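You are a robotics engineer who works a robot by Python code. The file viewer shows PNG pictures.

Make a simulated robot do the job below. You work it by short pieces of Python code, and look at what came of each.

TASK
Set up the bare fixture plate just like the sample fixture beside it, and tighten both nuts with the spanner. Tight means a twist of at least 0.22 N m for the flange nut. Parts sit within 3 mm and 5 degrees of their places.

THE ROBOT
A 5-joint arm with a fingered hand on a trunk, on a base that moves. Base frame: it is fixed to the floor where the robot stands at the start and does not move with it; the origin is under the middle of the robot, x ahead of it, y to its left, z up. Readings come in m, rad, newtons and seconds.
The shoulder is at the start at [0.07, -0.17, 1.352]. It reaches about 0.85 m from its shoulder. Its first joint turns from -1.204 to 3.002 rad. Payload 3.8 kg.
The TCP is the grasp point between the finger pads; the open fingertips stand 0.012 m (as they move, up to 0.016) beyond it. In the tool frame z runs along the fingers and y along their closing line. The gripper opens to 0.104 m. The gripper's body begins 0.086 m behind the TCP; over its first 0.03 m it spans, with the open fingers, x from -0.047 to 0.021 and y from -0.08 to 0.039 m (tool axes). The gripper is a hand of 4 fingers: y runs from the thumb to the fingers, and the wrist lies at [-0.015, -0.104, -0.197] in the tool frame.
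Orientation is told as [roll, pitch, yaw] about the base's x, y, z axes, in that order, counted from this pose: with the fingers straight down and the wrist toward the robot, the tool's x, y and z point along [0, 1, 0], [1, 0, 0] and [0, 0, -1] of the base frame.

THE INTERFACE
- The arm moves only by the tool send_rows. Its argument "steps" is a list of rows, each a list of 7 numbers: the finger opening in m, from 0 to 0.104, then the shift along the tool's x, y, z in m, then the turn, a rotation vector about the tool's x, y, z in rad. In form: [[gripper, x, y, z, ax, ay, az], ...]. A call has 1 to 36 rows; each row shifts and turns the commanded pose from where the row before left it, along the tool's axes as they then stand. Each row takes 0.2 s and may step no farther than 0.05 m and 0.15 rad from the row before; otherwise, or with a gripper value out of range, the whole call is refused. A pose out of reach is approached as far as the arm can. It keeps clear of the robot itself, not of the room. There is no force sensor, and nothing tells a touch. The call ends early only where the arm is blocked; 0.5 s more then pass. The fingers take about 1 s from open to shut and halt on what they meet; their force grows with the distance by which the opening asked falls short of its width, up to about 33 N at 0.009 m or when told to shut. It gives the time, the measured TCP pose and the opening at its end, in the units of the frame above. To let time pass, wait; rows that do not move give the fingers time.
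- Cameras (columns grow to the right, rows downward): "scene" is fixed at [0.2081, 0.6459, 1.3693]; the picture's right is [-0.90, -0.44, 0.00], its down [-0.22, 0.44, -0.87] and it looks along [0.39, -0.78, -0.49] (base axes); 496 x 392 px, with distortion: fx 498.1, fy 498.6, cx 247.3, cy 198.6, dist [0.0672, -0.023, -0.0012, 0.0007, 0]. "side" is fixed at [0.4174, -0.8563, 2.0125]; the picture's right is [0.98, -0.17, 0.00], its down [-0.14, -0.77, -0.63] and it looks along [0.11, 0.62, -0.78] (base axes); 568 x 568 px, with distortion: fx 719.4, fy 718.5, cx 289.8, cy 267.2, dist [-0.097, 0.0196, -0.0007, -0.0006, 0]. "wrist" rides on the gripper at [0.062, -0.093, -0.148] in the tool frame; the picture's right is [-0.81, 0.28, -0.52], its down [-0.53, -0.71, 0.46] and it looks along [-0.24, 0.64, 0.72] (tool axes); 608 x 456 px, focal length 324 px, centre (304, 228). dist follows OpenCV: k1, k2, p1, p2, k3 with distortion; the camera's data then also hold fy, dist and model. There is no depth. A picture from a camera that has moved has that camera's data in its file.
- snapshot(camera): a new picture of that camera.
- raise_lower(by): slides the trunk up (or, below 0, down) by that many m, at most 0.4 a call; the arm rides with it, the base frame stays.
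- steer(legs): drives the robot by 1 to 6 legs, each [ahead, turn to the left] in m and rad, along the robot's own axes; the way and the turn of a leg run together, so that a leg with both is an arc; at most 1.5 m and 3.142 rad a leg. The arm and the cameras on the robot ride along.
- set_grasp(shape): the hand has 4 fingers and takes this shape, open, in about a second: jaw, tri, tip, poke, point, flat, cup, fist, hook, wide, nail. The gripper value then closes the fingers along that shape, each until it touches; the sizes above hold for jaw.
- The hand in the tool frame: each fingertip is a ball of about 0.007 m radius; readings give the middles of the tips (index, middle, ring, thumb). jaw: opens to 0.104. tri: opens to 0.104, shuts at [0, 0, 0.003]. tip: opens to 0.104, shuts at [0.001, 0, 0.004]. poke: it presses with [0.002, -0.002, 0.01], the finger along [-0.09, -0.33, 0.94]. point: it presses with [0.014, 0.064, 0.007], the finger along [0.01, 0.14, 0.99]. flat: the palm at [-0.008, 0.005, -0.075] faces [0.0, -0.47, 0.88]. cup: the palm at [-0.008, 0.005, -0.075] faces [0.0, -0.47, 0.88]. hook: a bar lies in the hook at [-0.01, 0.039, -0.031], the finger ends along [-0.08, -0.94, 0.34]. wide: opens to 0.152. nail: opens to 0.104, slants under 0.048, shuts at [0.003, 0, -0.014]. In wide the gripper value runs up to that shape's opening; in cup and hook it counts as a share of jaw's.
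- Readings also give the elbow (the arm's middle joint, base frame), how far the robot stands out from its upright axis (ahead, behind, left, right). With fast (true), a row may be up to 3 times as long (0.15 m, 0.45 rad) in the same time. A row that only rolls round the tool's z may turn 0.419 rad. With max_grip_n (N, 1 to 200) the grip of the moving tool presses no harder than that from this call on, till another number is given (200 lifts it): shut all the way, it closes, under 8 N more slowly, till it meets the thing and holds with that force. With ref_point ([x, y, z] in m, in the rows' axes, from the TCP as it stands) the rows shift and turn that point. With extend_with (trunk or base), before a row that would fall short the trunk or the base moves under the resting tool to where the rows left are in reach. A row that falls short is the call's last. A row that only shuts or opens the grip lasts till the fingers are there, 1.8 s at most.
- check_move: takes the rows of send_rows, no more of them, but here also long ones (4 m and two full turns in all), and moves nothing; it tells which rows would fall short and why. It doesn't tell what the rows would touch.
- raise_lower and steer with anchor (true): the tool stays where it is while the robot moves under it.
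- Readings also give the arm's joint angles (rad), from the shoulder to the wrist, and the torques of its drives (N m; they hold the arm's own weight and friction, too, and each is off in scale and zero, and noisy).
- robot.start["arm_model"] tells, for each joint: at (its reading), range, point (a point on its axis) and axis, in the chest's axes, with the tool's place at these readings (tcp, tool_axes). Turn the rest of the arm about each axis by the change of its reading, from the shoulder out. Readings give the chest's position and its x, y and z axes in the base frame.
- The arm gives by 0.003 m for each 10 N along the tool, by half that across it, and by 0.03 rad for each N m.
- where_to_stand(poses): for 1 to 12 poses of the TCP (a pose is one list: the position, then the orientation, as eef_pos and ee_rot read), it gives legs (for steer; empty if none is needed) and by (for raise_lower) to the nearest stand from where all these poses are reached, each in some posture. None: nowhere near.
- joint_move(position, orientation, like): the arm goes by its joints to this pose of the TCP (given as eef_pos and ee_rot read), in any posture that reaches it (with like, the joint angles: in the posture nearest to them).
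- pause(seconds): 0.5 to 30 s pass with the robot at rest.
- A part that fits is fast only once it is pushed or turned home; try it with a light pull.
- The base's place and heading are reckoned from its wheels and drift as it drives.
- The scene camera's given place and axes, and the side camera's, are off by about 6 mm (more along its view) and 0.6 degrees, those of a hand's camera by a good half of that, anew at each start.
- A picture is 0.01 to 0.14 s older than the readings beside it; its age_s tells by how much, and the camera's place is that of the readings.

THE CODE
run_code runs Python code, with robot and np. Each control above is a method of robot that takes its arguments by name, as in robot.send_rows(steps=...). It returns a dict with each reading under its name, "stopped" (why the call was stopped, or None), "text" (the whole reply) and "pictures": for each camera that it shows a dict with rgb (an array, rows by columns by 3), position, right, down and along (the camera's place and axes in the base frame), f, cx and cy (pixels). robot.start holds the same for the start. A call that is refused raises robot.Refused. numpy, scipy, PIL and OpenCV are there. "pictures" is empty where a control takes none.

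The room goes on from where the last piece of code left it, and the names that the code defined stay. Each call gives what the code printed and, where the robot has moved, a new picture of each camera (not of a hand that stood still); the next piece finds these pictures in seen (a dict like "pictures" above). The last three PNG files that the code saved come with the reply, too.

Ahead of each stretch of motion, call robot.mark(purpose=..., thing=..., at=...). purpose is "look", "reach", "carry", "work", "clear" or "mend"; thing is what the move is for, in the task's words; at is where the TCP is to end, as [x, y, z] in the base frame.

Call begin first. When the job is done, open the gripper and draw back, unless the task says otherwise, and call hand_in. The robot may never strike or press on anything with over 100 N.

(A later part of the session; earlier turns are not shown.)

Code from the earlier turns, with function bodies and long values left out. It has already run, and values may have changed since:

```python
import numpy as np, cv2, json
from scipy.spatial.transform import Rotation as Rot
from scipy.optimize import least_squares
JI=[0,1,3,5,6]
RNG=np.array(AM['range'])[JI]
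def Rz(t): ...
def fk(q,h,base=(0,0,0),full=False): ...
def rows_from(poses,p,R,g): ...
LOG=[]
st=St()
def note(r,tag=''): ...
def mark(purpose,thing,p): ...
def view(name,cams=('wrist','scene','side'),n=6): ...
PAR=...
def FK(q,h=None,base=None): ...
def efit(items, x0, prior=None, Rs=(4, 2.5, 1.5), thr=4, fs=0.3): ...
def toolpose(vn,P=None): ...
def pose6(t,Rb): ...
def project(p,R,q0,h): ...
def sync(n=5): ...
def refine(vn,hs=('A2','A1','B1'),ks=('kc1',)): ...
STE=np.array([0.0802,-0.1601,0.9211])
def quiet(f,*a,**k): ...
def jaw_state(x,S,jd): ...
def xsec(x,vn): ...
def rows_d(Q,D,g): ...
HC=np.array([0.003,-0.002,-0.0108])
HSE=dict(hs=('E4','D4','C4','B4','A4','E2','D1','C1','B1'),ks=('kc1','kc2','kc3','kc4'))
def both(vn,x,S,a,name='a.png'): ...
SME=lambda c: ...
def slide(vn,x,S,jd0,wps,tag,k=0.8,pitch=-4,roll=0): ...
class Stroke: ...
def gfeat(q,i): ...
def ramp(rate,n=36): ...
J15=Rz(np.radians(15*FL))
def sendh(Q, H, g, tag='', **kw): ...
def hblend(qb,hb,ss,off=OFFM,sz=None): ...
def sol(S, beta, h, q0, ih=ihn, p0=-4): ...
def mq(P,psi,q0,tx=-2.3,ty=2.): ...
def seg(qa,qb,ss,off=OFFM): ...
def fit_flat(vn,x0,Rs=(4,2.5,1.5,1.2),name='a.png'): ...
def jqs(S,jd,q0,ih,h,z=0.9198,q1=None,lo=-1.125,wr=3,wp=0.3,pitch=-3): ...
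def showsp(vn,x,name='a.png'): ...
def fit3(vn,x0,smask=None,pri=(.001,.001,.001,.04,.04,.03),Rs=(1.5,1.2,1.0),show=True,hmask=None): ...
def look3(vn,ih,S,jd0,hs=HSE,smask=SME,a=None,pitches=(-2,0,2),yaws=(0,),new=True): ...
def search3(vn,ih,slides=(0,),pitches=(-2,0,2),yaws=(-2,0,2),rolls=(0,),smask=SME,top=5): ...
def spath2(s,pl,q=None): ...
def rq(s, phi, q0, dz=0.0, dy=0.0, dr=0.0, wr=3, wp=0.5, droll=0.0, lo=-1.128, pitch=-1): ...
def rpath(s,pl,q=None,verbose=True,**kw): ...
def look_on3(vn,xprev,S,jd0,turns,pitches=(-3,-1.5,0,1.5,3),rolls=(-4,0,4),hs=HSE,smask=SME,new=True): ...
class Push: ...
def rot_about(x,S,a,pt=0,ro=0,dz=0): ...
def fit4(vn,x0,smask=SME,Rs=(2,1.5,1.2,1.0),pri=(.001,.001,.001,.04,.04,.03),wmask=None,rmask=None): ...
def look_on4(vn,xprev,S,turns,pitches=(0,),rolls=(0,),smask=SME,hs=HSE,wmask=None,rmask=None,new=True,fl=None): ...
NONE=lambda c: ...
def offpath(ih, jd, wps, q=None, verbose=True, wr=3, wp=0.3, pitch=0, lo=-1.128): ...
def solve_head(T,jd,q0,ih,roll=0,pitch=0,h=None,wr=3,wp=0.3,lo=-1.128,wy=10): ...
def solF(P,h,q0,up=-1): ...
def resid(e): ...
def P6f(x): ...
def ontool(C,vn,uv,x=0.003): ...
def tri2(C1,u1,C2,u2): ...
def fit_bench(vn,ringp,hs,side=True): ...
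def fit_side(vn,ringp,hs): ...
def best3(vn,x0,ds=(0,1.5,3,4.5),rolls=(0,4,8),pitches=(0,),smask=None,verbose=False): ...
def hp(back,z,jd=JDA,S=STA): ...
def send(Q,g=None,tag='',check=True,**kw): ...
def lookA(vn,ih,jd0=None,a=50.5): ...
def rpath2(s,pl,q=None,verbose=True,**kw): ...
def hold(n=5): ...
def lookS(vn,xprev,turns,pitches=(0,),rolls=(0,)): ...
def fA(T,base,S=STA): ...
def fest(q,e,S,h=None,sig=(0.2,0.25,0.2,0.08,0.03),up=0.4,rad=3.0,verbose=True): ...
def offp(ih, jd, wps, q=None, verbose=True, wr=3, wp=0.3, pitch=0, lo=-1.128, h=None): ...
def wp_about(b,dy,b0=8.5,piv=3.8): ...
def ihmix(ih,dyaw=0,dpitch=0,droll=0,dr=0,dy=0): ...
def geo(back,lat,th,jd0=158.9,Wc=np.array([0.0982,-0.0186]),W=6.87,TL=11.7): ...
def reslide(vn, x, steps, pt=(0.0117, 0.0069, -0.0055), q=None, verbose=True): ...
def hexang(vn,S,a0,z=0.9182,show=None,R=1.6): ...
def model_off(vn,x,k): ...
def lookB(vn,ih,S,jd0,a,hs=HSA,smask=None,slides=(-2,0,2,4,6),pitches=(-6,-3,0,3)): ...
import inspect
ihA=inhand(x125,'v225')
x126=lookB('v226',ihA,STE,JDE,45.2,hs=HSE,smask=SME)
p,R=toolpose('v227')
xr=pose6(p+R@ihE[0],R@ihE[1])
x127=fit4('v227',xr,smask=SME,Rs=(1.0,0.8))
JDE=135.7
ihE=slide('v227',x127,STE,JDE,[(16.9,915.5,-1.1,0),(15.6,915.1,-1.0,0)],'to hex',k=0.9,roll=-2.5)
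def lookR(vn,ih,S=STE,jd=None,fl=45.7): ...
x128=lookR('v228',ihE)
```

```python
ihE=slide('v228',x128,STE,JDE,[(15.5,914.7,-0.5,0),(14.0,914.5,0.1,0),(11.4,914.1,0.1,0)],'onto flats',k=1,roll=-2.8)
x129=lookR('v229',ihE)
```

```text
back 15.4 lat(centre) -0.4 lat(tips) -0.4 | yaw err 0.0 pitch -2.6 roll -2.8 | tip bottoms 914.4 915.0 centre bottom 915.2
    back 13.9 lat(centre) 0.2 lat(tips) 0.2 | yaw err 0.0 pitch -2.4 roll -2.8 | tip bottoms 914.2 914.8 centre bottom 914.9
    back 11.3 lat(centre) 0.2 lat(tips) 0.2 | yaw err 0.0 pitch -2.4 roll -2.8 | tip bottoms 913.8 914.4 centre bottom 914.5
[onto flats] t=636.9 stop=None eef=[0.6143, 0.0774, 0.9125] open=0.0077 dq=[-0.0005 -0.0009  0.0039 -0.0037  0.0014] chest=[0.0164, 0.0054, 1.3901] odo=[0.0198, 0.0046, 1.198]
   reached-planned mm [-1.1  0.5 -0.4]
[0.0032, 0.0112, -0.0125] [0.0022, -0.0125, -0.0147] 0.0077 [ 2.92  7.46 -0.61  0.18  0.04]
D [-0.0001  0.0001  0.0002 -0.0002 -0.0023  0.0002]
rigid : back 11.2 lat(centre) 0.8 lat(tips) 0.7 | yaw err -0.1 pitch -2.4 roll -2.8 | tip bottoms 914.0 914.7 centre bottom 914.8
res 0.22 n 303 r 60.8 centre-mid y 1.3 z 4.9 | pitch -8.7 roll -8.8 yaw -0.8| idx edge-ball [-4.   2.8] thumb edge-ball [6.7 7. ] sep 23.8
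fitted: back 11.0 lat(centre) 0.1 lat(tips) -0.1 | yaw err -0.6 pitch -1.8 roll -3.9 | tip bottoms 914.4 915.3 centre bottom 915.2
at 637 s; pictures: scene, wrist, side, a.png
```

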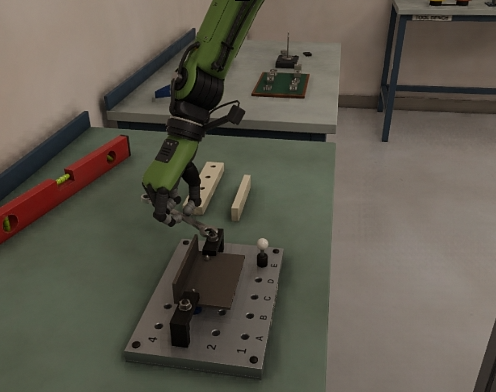

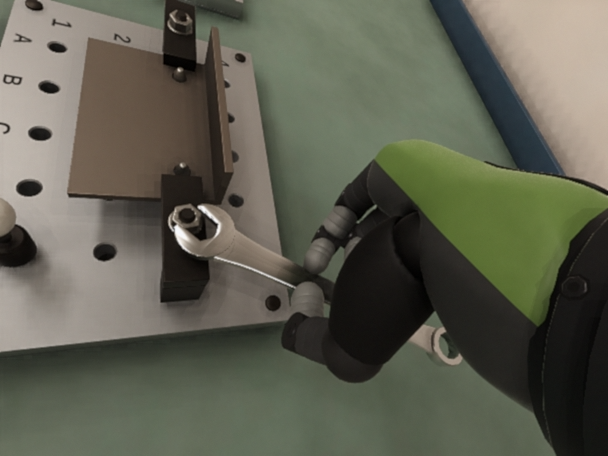

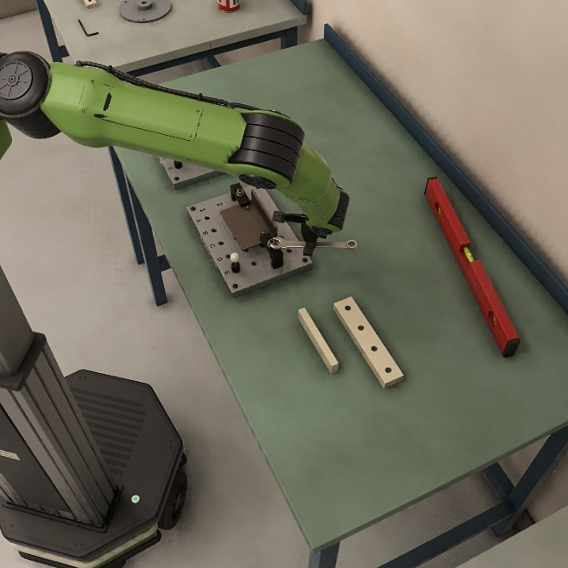

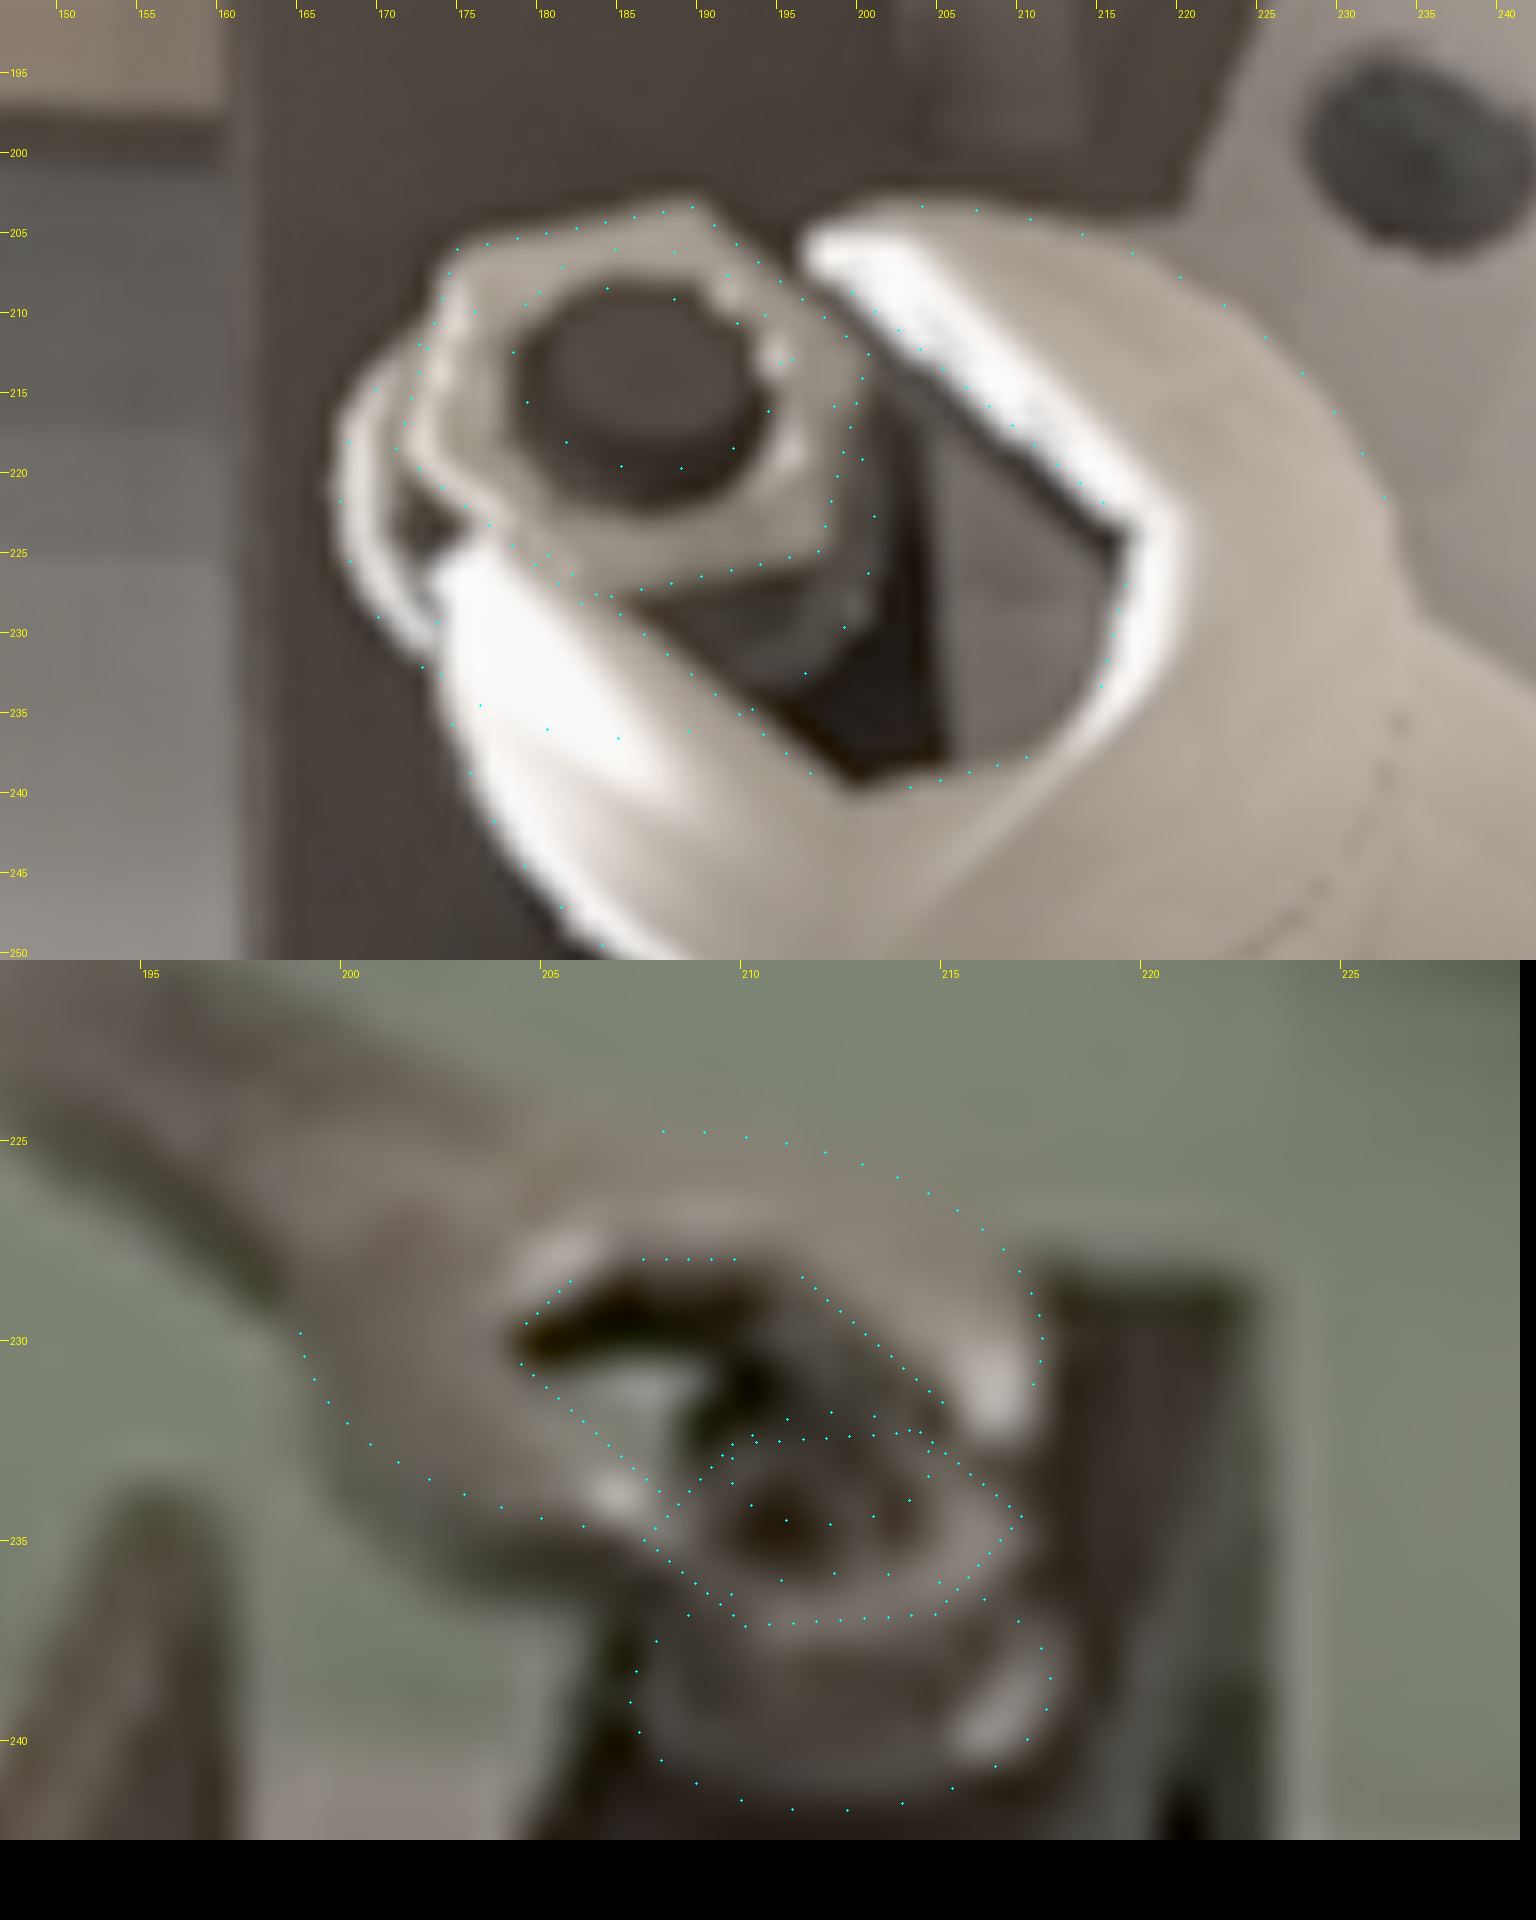

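```python
ihE=slide('v229',x129,STE,JDE,[(8,914.2,-0.2,-0.3),(4.8,913.5,-0.2,-0.3),(2.2,912.7,-0.2,-0.3),(1.1,911.8,-0.2,-0.3)],'home',k=1,roll=-3.5)
x130=lookR('v230',ihE)
```

```text
back 7.9 lat(centre) -0.0 lat(tips) -0.1 | yaw err -0.3 pitch -2.0 roll -3.5 | tip bottoms 913.8 914.6 centre bottom 914.6
    back 4.7 lat(centre) -0.0 lat(tips) -0.1 | yaw err -0.3 pitch -2.0 roll -3.5 | tip bottoms 913.1 913.9 centre bottom 913.9
    back 2.1 lat(centre) -0.0 lat(tips) -0.1 | yaw err -0.3 pitch -2.1 roll -3.5 | tip bottoms 912.3 913.1 centre bottom 913.1
    back 1.0 lat(centre) -0.0 lat(tips) -0.1 | yaw err -0.3 pitch -2.4 roll -3.5 | tip bottoms 911.4 912.2 centre bottom 912.2
[home] t=637.9 stop=None eef=[0.6061, 0.0827, 0.91] open=0.0077 dq=[-0.0005 -0.0026  0.0001  0.0043 -0.0028] chest=[0.0166, 0.0053, 1.3901] odo=[0.0198, 0.0046, 1.198]
   reached-planned mm [-1.4 -0.2 -0.4]
[0.0032, 0.0112, -0.0125] [0.0022, -0.0125, -0.0147] 0.0077 [ 3.71  7.22 -0.5   0.47  0.03]
D [ 0.0006  0.0002  0.0003  0.0009 -0.0021 -0.001 ]
rigid : back 1.8 lat(centre) 0.4 lat(tips) 0.3 | yaw err -0.2 pitch -2.2 roll -3.6 | tip bottoms 911.7 912.6 centre bottom 912.6
res 0.21 n 298 r 60.9 centre-mid y 1.2 z 4.5 | pitch -7.8 roll -9.5 yaw -0.5| idx edge-ball [-4.2  2.3] thumb edge-ball [6.5 6.7] sep 23.8
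fitted: back 1.7 lat(centre) 0.2 lat(tips) 0.1 | yaw err -0.5 pitch -1.2 roll -3.9 | tip bottoms 913.3 914.2 centre bottom 913.9
at 638 s; pictures: scene, wrist, side, a.png
```

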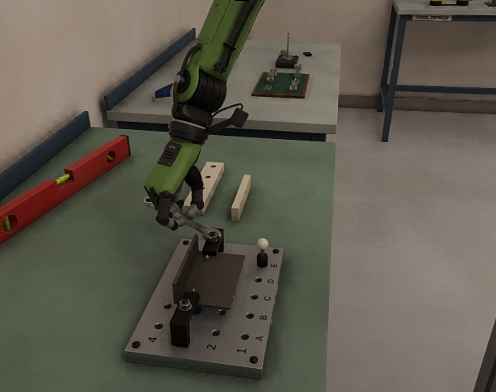

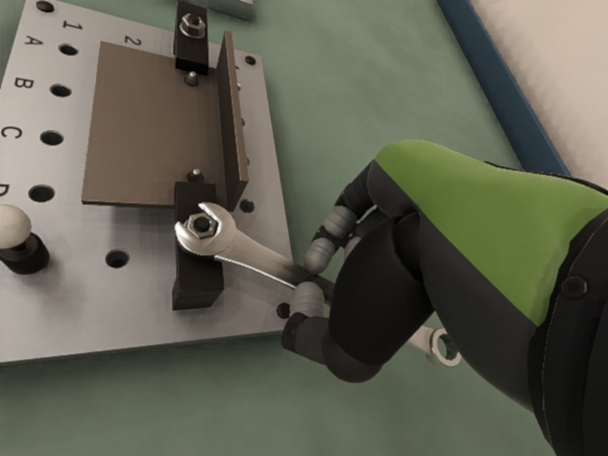

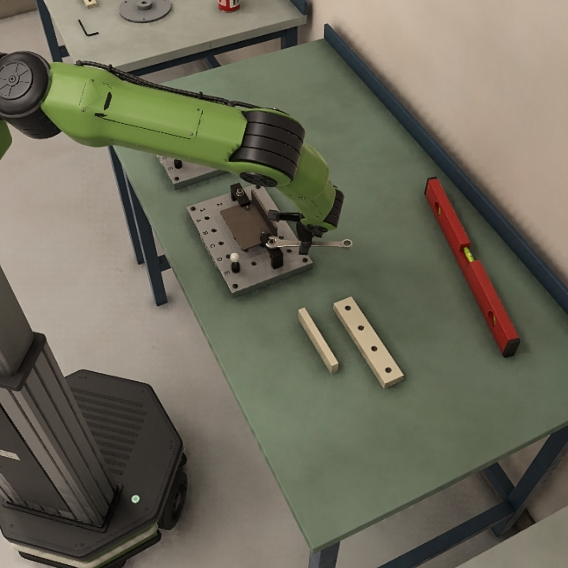

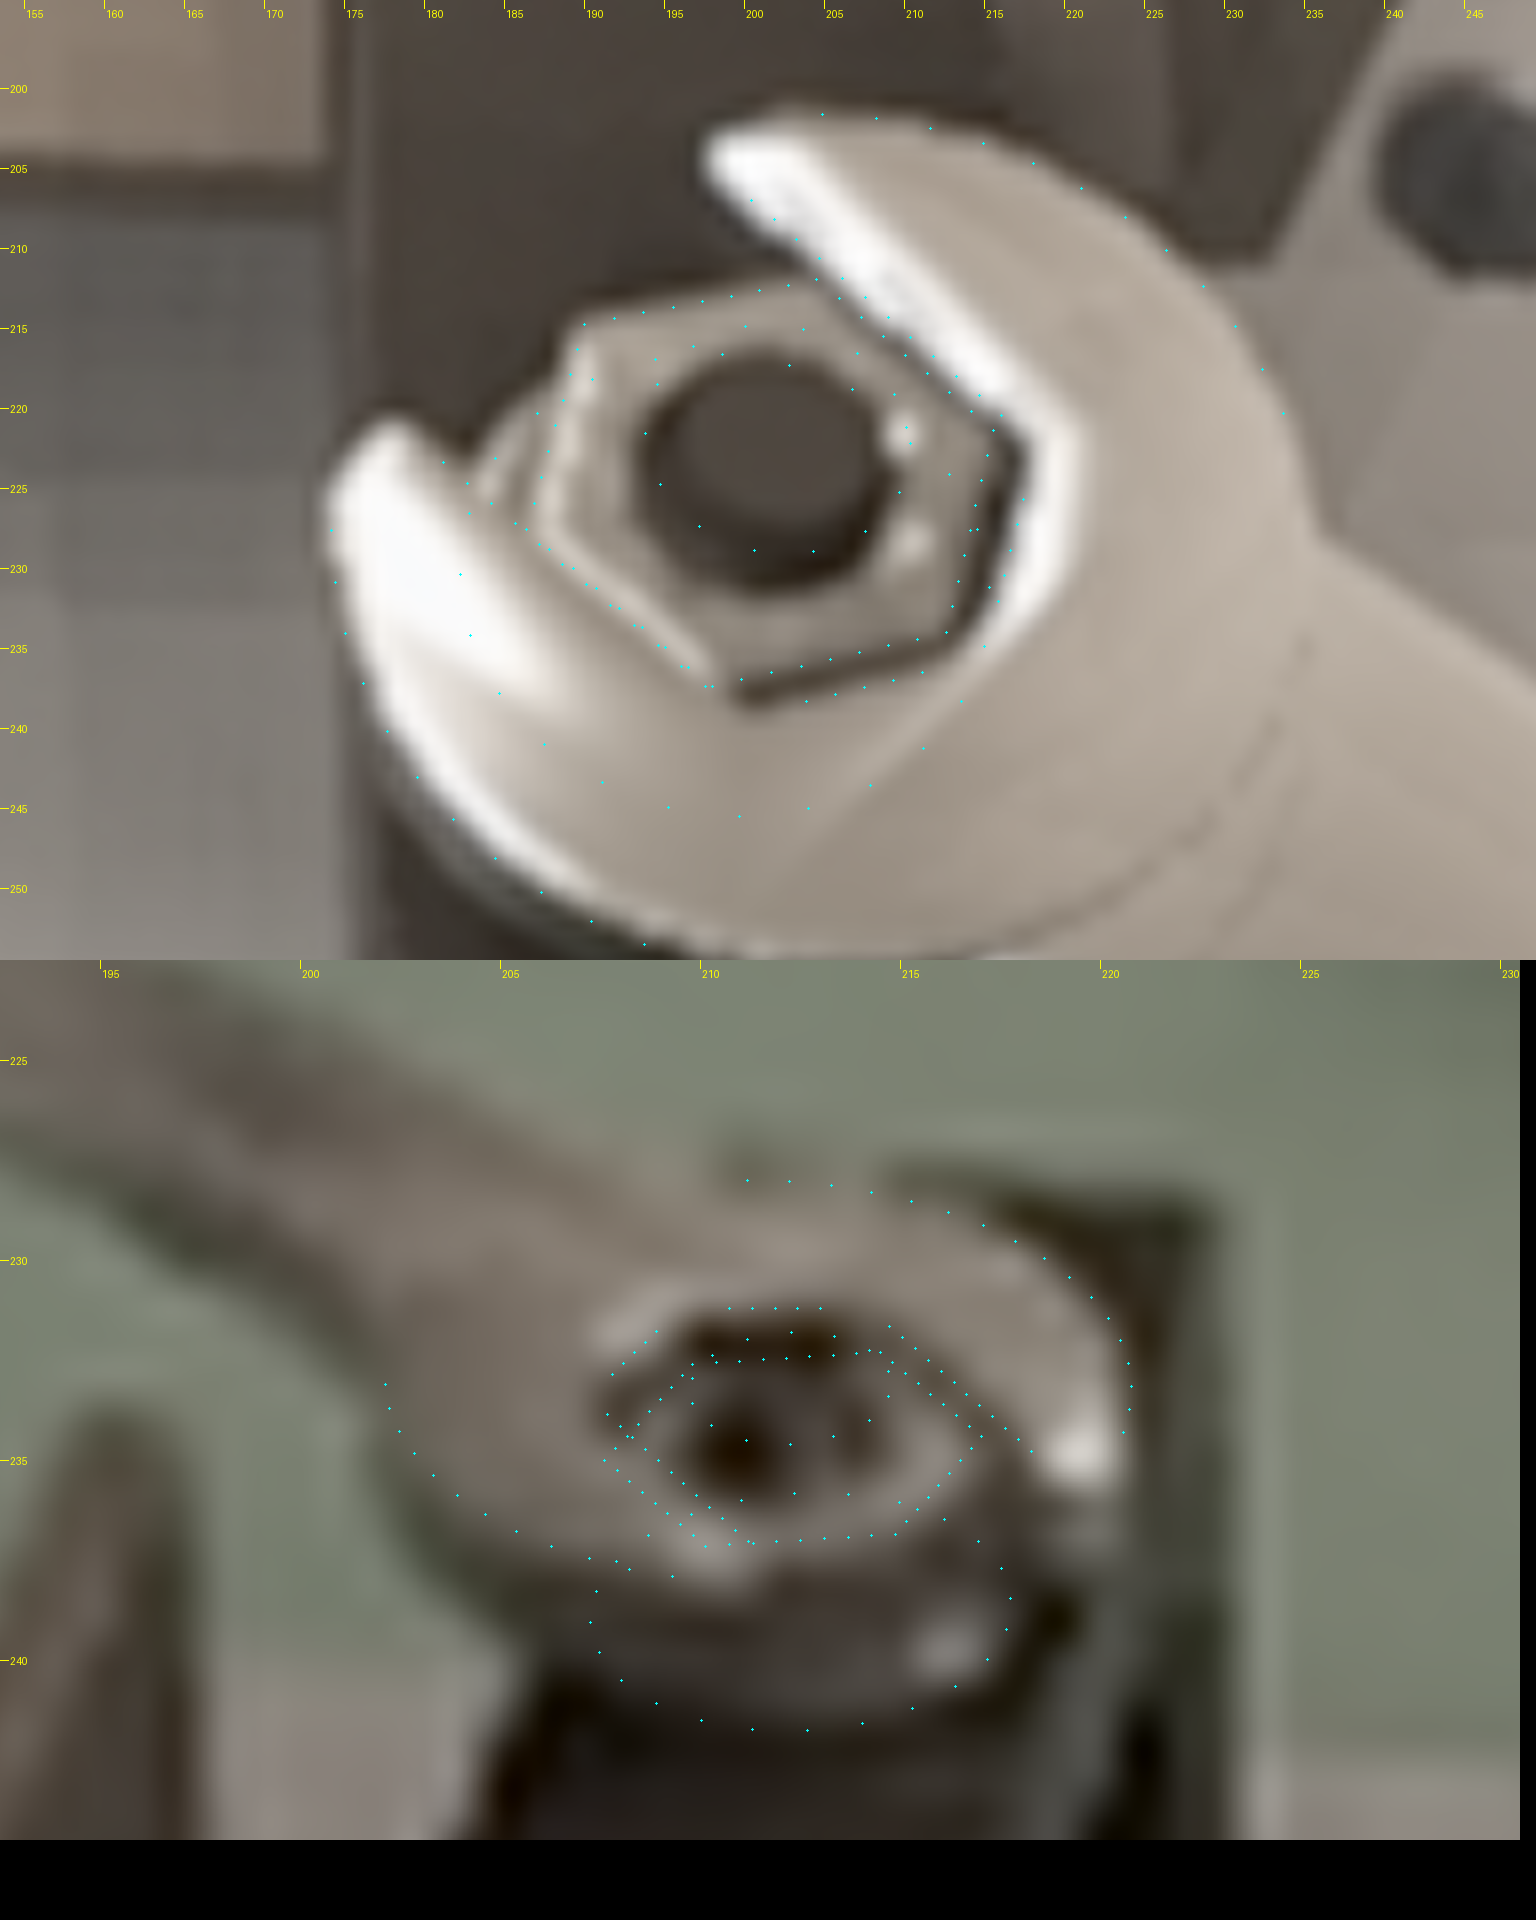

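```python
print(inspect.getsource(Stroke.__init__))
s=Stroke('v230',x130,STE)
p,R=FK(st.q); print('pinch z now %.1f'%((p+R@HC)[2]*1000))
Q=rpath2(s,[(0,0,0,0,0),(0,0,0,0,-4),(5,0,0,0,-6),(10,0,0,0,-8),(15,0,0,0,-8),(20,0,0,0,-8),(25,0,0,0,-8)])
print()
Q=rpath2(s,[(0,0,0,0,-3),(5,0,0,0,-4),(10,0,0,0,-5),(15,0,0,0,-5),(20,0,0,0,-5),(25,0,0,0,-5)])
print()
Q=rpath2(s,[(0,0,0,0,-3),(5,1,0,0,-4),(10,3,0,0,-5),(15,5,0,0,-5),(20,7,0,0,-5),(25,9,0,0,-5)])
```

```text
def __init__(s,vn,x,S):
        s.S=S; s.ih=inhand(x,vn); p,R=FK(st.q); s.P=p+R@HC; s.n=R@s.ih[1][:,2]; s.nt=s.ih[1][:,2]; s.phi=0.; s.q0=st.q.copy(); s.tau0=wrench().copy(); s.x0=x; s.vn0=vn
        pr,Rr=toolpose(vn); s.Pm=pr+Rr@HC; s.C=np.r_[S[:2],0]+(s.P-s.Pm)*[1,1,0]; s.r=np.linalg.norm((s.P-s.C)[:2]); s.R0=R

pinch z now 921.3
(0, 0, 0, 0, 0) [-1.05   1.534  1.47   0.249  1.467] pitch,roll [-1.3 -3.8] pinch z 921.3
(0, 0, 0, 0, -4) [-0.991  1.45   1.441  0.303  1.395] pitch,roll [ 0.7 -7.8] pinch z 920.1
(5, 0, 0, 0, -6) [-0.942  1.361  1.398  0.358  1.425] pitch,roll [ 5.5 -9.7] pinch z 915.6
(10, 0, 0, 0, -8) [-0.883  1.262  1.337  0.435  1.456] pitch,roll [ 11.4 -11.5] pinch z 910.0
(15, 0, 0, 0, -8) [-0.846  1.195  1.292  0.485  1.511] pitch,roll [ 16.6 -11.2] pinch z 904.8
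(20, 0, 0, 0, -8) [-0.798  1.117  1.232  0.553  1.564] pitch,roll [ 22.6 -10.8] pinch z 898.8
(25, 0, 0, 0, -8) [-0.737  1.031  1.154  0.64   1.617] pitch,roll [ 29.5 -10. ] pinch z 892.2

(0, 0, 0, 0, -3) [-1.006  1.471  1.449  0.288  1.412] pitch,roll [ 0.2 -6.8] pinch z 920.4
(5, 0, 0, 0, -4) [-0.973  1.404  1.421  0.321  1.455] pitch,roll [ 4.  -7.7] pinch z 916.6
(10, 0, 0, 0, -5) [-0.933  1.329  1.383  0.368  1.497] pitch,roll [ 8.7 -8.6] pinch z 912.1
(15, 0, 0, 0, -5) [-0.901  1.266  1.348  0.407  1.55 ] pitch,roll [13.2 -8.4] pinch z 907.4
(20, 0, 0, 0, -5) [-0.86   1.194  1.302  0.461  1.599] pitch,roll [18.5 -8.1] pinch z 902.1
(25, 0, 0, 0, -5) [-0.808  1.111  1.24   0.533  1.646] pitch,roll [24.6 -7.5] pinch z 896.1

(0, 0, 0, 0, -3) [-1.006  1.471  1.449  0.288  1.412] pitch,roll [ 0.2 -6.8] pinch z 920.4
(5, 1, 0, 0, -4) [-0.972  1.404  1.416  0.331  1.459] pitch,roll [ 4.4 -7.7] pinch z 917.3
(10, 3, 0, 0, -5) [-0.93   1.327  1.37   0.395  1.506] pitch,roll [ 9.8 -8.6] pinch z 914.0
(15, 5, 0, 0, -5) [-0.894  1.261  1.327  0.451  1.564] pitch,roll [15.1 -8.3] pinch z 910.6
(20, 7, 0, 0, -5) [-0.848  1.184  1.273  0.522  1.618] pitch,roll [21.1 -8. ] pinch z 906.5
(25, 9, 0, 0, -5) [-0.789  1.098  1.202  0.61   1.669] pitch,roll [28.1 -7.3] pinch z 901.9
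at 638 s; pictures: none, as the robot has not moved
```

```python
h0=st.h
for dro in (-2,-4,-6):
  print('droll',dro)
  for h in (1.39,1.395,1.40,1.405,1.41,1.415,1.42,1.425):
    out=[]; q=st.q
    for phi in (0,5,10,15,20,25):
        # same rigid turn with the trunk at h == head lower by (h-h0) at h0
        q=rq(s,phi,q,dz=-(h-h0)*1000,droll=dro); out.append('%5.1f'%rq.a[1])
    print('  ',h,' '.join(out))
# does the trunk follow rows by itself?
for rate in (0.3,0.6,1.0):
    n=20; Q=[];q=st.q
    for i in range(1,n+1):
        q=rq(s,i,q,dz=-rate*i,droll=-min(i,4)); Q.append(q)
    print(rate,robot.check_move(steps=rows_d(np.array(Q),rate*np.arange(1,n+1),0.0))['text'][:400])
```

```text
droll -2
   1.39  -0.3   2.7   6.2  10.2  14.8  20.1
   1.395  -2.3   0.8   4.2   8.1  12.7  18.0
   1.4  -4.4  -1.4   2.1   5.9  10.5  15.8
   1.405  -6.7  -3.7  -0.3   3.6   8.1  13.4
   1.41  -9.4  -6.3  -2.9   1.0   5.5  10.8
   1.415 -12.5  -9.4  -5.9  -2.0   2.5   7.8
   1.42 -16.2 -13.1  -9.6  -5.6  -1.0   4.4
   1.425 -19.7 -16.7 -13.5  -9.7  -5.2   0.2
droll -4
   1.39   0.7   4.1   7.9  12.2  17.2  23.1
   1.395  -1.1   2.2   5.9  10.2  15.2  21.0
   1.4  -3.2   0.2   3.9   8.1  13.1  18.9
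   1.405  -5.3  -2.0   1.7   5.9  10.9  16.7
   1.41  -7.7  -4.4  -0.7   3.6   8.5  14.3
   1.415 -10.4  -7.1  -3.3   0.9   5.9  11.7
   1.42 -13.4 -10.1  -6.3  -2.0   3.0   8.8
   1.425 -16.7 -13.4  -9.7  -5.4  -0.4   5.5
droll -6
   1.39   1.9   5.5   9.6  14.3  19.8  26.2
   1.395   0.1   3.7   7.7  12.4  17.9  24.2
   1.4  -1.8   1.8   5.8  10.5  15.9  22.2
   1.405  -3.8  -0.3   3.7   8.4  13.8  20.1
   1.41  -6.0  -2.5   1.6   6.2  11.6  17.8
   1.415  -8.4  -4.8  -0.8   3.8   9.2  15.5
   1.42 -10.9  -7.4  -3.4   1.3   6.7  13.0
   1.425 -13.7 -10.2  -6.2  -1.5   3.9  10.3
0.3 every row is in reach
fingertips at the last pose, as now bent (base frame): [[0.601, 0.075, 0.908], [0.616, 0.049, 0.945], [0.629, 0.037, 0.946], [0.589, 0.054, 0.909]]
0.6 every row is in reach
fingertips at the last pose, as now bent (base frame): [[0.602, 0.075, 0.91], [0.615, 0.05, 0.949], [0.628, 0.038, 0.95], [0.59, 0.054, 0.912]]
1.0 would fall short: row 16 (row 16: the arm can't take that pose from this posture; short by 0.003 m and 0.017 rad; no clear posture reaches the last pose from here; with extend_with the robot looks for a place from which the rows are in reach)
fingertips at the last pose, as now bent (base frame): [[0.603, 0.073, 0.914], [0.614, 0.051, 0.954], [0.627, 0.039, 0.957], [0.591, 0.053, 0.916]]
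at 638 s; pictures: scene, wrist, side
```

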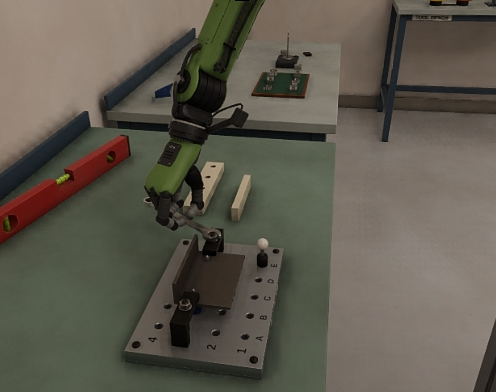

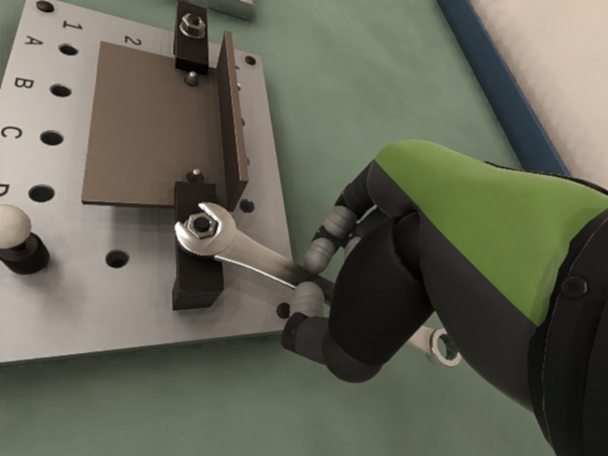

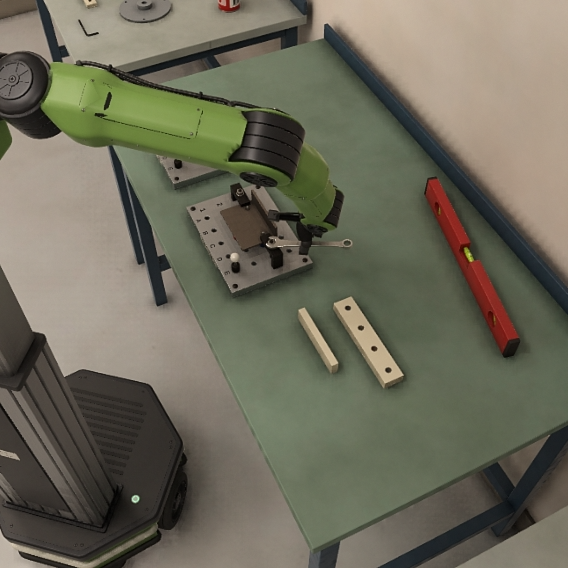

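```python
for tot in (12,15,18,22,26,30):
  for n in (12,24,36):
    Q=[];q=st.q; D=tot*np.arange(1,n+1)/n
    for i in range(1,n+1):
        q=rq(s,21*i/n,q,dz=-D[i-1],droll=-min(21*i/n,4)); Q.append(q)
    print(tot,n,robot.check_move(steps=rows_d(np.array(Q),D,0.0))['text'][:130].replace('\n',' '))
print([ (l.get('tag'),l.get('chest position',[0,0,0])[2]) if isinstance(l,dict) else l[:2] for l in LOG[-5:]])
```

```text
12 12 would fall short: row 4, 9 (row 4: the arm can't take that pose from this posture; short by 0.003 m and 0.035 rad; no clear postur
12 24 would fall short: row 24 (row 24: the arm can't take that pose from this posture; short by 0.003 m and 0.017 rad; no clear posture
12 36 every row is in reach fingertips at the last pose, as now bent (base frame): [[0.603, 0.073, 0.909], [0.616, 0.048, 0.947], [0.629
15 12 would fall short: row 4, 11 (row 4: the arm can't take that pose from this posture; short by 0.004 m and 0.035 rad; no clear postu
15 24 every row is in reach fingertips at the last pose, as now bent (base frame): [[0.602, 0.074, 0.911], [0.615, 0.049, 0.949], [0.628
15 36 every row is in reach fingertips at the last pose, as now bent (base frame): [[0.603, 0.073, 0.91], [0.616, 0.048, 0.949], [0.628,
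18 12 would fall short: row 3, 6 (row 3: the arm can't take that pose from this posture; short by 0.003 m and 0.035 rad; no clear postur
18 24 every row is in reach fingertips at the last pose, as now bent (base frame): [[0.603, 0.073, 0.912], [0.615, 0.049, 0.951], [0.628
18 36 every row is in reach fingertips at the last pose, as now bent (base frame): [[0.603, 0.073, 0.912], [0.615, 0.049, 0.951], [0.628
22 12 would fall short: row 3, 5, 10 (row 3: the arm can't take that pose from this posture; short by 0.003 m and 0.035 rad; no clear po
22 24 would fall short: row 16 (row 16: the arm can't take that pose from this posture; short by 0.003 m and 0.017 rad; no clear posture
22 36 every row is in reach fingertips at the last pose, as now bent (base frame): [[0.603, 0.073, 0.914], [0.614, 0.05, 0.954], [0.627,
26 12 would fall short: row 4 (row 4: the arm can't take that pose from this posture; short by 0.003 m and 0.035 rad; no clear posture r
26 24 would fall short: row 16 (row 16: the arm can't take that pose from this posture; short by 0.004 m and 0.017 rad; no clear posture
26 36 every row is in reach fingertips at the last pose, as now bent (base frame): [[0.603, 0.074, 0.916], [0.613, 0.052, 0.956], [0.626
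30 12 would fall short: row 4, 10 (row 4: the arm can't take that pose from this posture; short by 0.003 m and 0.035 rad; no clear postu
30 24 would fall short: row 18 (row 18: the arm can't take that pose from this posture; short by 0.003 m and 0.017 rad; no clear posture
30 36 every row is in reach fingertips at the last pose, as now bent (base frame): [[0.603, 0.074, 0.919], [0.612, 0.053, 0.96], [0.625,
[('hold', 1.3901), ('hold', 1.3901), ('to hex', 1.3901), ('onto flats', 1.3901), ('home', 1.3901)]
at 638 s; pictures: scene, wrist, side
```

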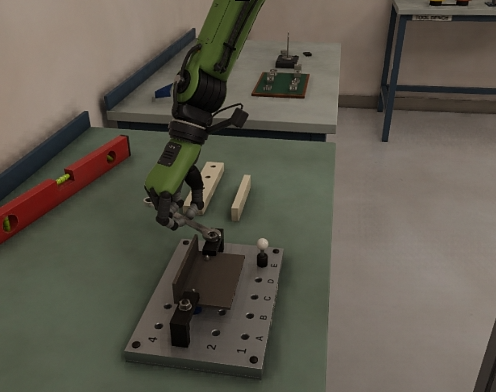

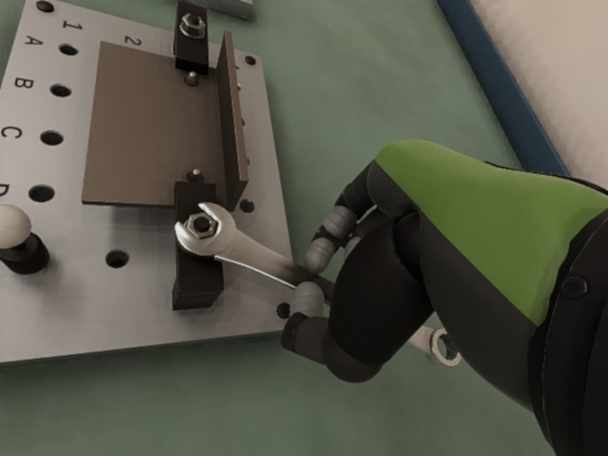

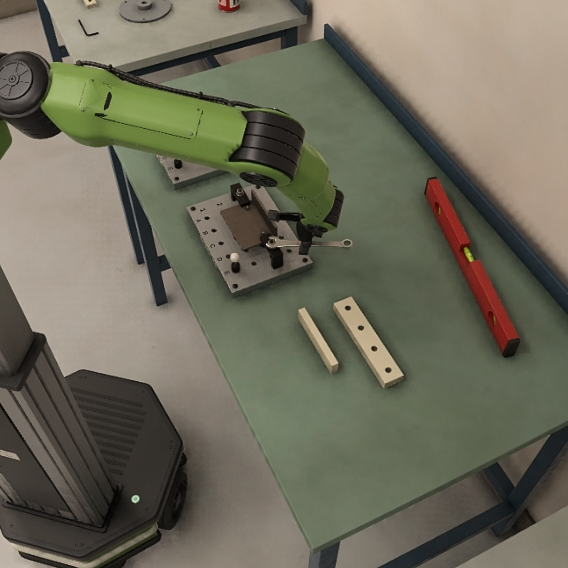

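```python
s.h0=st.h
def rqh(s,phi,h,q0,dz=0.,droll=0.,dr=0.,dy=0.,wr=3,wp=0.05,lo=-1.128):
    p0,R0_=FK(s.q0,s.h0); t0=p0+R0_@s.ih[0]; M0=R0_@s.ih[1]@J15; y0=np.arctan2(M0[1,0],M0[0,0]); r0=np.degrees(np.arcsin(M0[2,1]))+droll
    cN=t0+(np.r_[s.S[:2],0]-s.x0[:3])*[1,1,0]; Z=Rz(-np.radians(phi)); tt=cN+Z@(t0-cN)+[0,0,dz/1000]
    Dm=Rot.from_rotvec(s.nt*np.radians(-dy)).as_matrix(); o=HC+Dm@(s.ih[0]+s.ih[1][:,0]*dr/1000-HC); Rb=Dm@s.ih[1]@J15
    def ang(q):
        p,R=FK(q,h); M=R@Rb; return p+R@o,np.degrees([(np.arctan2(M[1,0],M[0,0])-y0+np.radians(phi)+np.pi)%(2*np.pi)-np.pi,np.arcsin(M[2,0]),np.arcsin(M[2,1])])
    def f(q): t,a=ang(q); return np.r_[(t-tt)*3000,a[0]*10,(a[2]-r0)*wr*0.1]
    L=RNG[:,0]+.02; L[0]=lo; q=least_squares(f,np.clip(q0,L+1e-4,RNG[:,1]-.03),bounds=(L,RNG[:,1]-.02),xtol=1e-11,ftol=1e-11).x; rqh.a=ang(q)[1]; return q
def pathh(s,pl,verbose=True):
    q=st.q; Q=[]; H=[]
    for phi,h,dz,dro,*rest in pl:
        q=rqh(s,phi,h,q,dz,dro,*rest); Q.append(q); H.append(h); p,R=FK(q,h)
        if verbose: print('phi %.1f h %.4f dz %.1f droll %.1f'%(phi,h,dz,dro),q.round(3),'pitch,roll',rqh.a[1:].round(1),'pinch z %.1f'%((p+R@HC)[2]*1000))
    return np.array(Q),np.array(H)
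def sendh(Q,H,tag=''):
    rows=rows_from([fk(q,h) for q,h in zip(Q,H)],*st.cmd,np.zeros(len(Q))); c=robot.check_move(steps=rows)['text']; assert c.startswith('every'),c
    r=robot.send_rows(steps=rows); st.q=Q[-1].copy(); st.cmd=fk(Q[-1],H[-1]); st.g=0.; note(r,tag); qr=np.array(r['joint angles'])[JI]; st.h=r['chest position'][2]
    pa,Ra=FK(qr,st.h); pb,Rb=FK(Q[-1],H[-1]); print('   reached-planned mm',((pa+Ra@HC-pb-Rb@HC)*1000).round(1),'deg',np.degrees(Rot.from_matrix(Ra@Rb.T).as_rotvec()).round(1),'trunk',st.h,'planned',round(H[-1],4))
    if r['stopped'] or 'out of reach' in r['text']: sync(); raise RuntimeError('fell short')
    st.q=project(*st.cmd,qr,st.h); print(r['fingertips'][0],r['fingertips'][3],r['opening'],'resid',resid(r).round(2)); return r
h0=s.h0
pl=[(0,h0+.0008,-0.2,-1),(0,h0+.0016,-0.4,-2),(0,h0+.0024,-0.5,-3),(0,h0+.0032,-0.5,-4),(0.7,h0+.004,-0.5,-4.3),(1.4,h0+.0048,-0.5,-4.6),(2.1,h0+.0056,-0.5,-4.9),(2.8,h0+.0064,-0.5,-5.2),(3.4,h0+.0072,-0.5,-5.5),(4.0,h0+.008,-0.5,-5.8)]
Q,H=pathh(s,pl)
mark('work','tighten the flange nut at E3 with the spanner',FK(rqh(s,21,1.42,Q[-1],0,-6),1.42)[0])
r=sendh(Q,H,'stroke E3a')
x131=look_on4('v231',x130,STE,[0,1.5,3],pitches=(0,2),rolls=(0,-2),fl=45.7)
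```

```text
phi 0.0 h 1.3909 dz -0.2 droll -1.0 [-1.036  1.513  1.469  0.25   1.445] pitch,roll [-1.2 -4.8] pinch z 921.2
phi 0.0 h 1.3917 dz -0.4 droll -2.0 [-1.022  1.492  1.466  0.253  1.423] pitch,roll [-1.1 -5.8] pinch z 921.1
phi 0.0 h 1.3925 dz -0.5 droll -3.0 [-1.008  1.471  1.463  0.258  1.402] pitch,roll [-0.9 -6.8] pinch z 921.1
phi 0.0 h 1.3933 dz -0.5 droll -4.0 [-0.993  1.449  1.457  0.267  1.382] pitch,roll [-0.7 -7.8] pinch z 921.0
phi 0.7 h 1.3941 dz -0.5 droll -4.3 [-0.987  1.437  1.455  0.266  1.382] pitch,roll [-0.4 -8.1] pinch z 920.8
phi 1.4 h 1.3949 dz -0.5 droll -4.6 [-0.981  1.425  1.453  0.266  1.383] pitch,roll [-0.  -8.4] pinch z 920.5
phi 2.1 h 1.3957 dz -0.5 droll -4.9 [-0.974  1.412  1.45   0.267  1.384] pitch,roll [ 0.4 -8.7] pinch z 920.2
phi 2.8 h 1.3965 dz -0.5 droll -5.2 [-0.967  1.399  1.447  0.268  1.384] pitch,roll [ 0.7 -9. ] pinch z 919.9
phi 3.4 h 1.3973 dz -0.5 droll -5.5 [-0.961  1.387  1.444  0.269  1.384] pitch,roll [ 1.1 -9.3] pinch z 919.6
phi 4.0 h 1.3981 dz -0.5 droll -5.8 [-0.955  1.375  1.441  0.27   1.384] pitch,roll [ 1.4 -9.6] pinch z 919.3
[stroke E3a] t=640.3 stop=None eef=[0.6064, 0.0833, 0.905] open=0.0082 dq=[-0.0245  0.0469  0.0091 -0.0031  0.0315] chest=[0.0164, 0.0052, 1.3901] odo=[0.0198, 0.0046, 1.198]
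   reached-planned mm [ 1.7  2.5 -3.4] deg [-1.4  0.9  1. ] trunk 1.3901 planned 1.3981
[0.0032, 0.0112, -0.0125] [0.0018, -0.0132, -0.0155] 0.0082 resid [-0.63 -0.17 -0.08  0.11 -0.02]
D [-0.     -0.0002  0.0003  0.0011 -0.0007 -0.0006]
res 0.22 n 315 r 61.1 centre-mid y 2.0 z 4.9 | pitch -4.6 roll -5.3 yaw -3.6| idx edge-ball [-3.7  2.8] thumb edge-ball [7.6 7.1] sep 24.6
jaw dir 134.8 back 2.3 lat(centre) 0.2 lat(tips) 0.2 | yaw err 0.0 pitch 3.1 roll -3.5 | tip bottoms 913.8 914.6 centre bottom 913.6
at 640 s; pictures: scene, wrist, side, a.png, b.png
```

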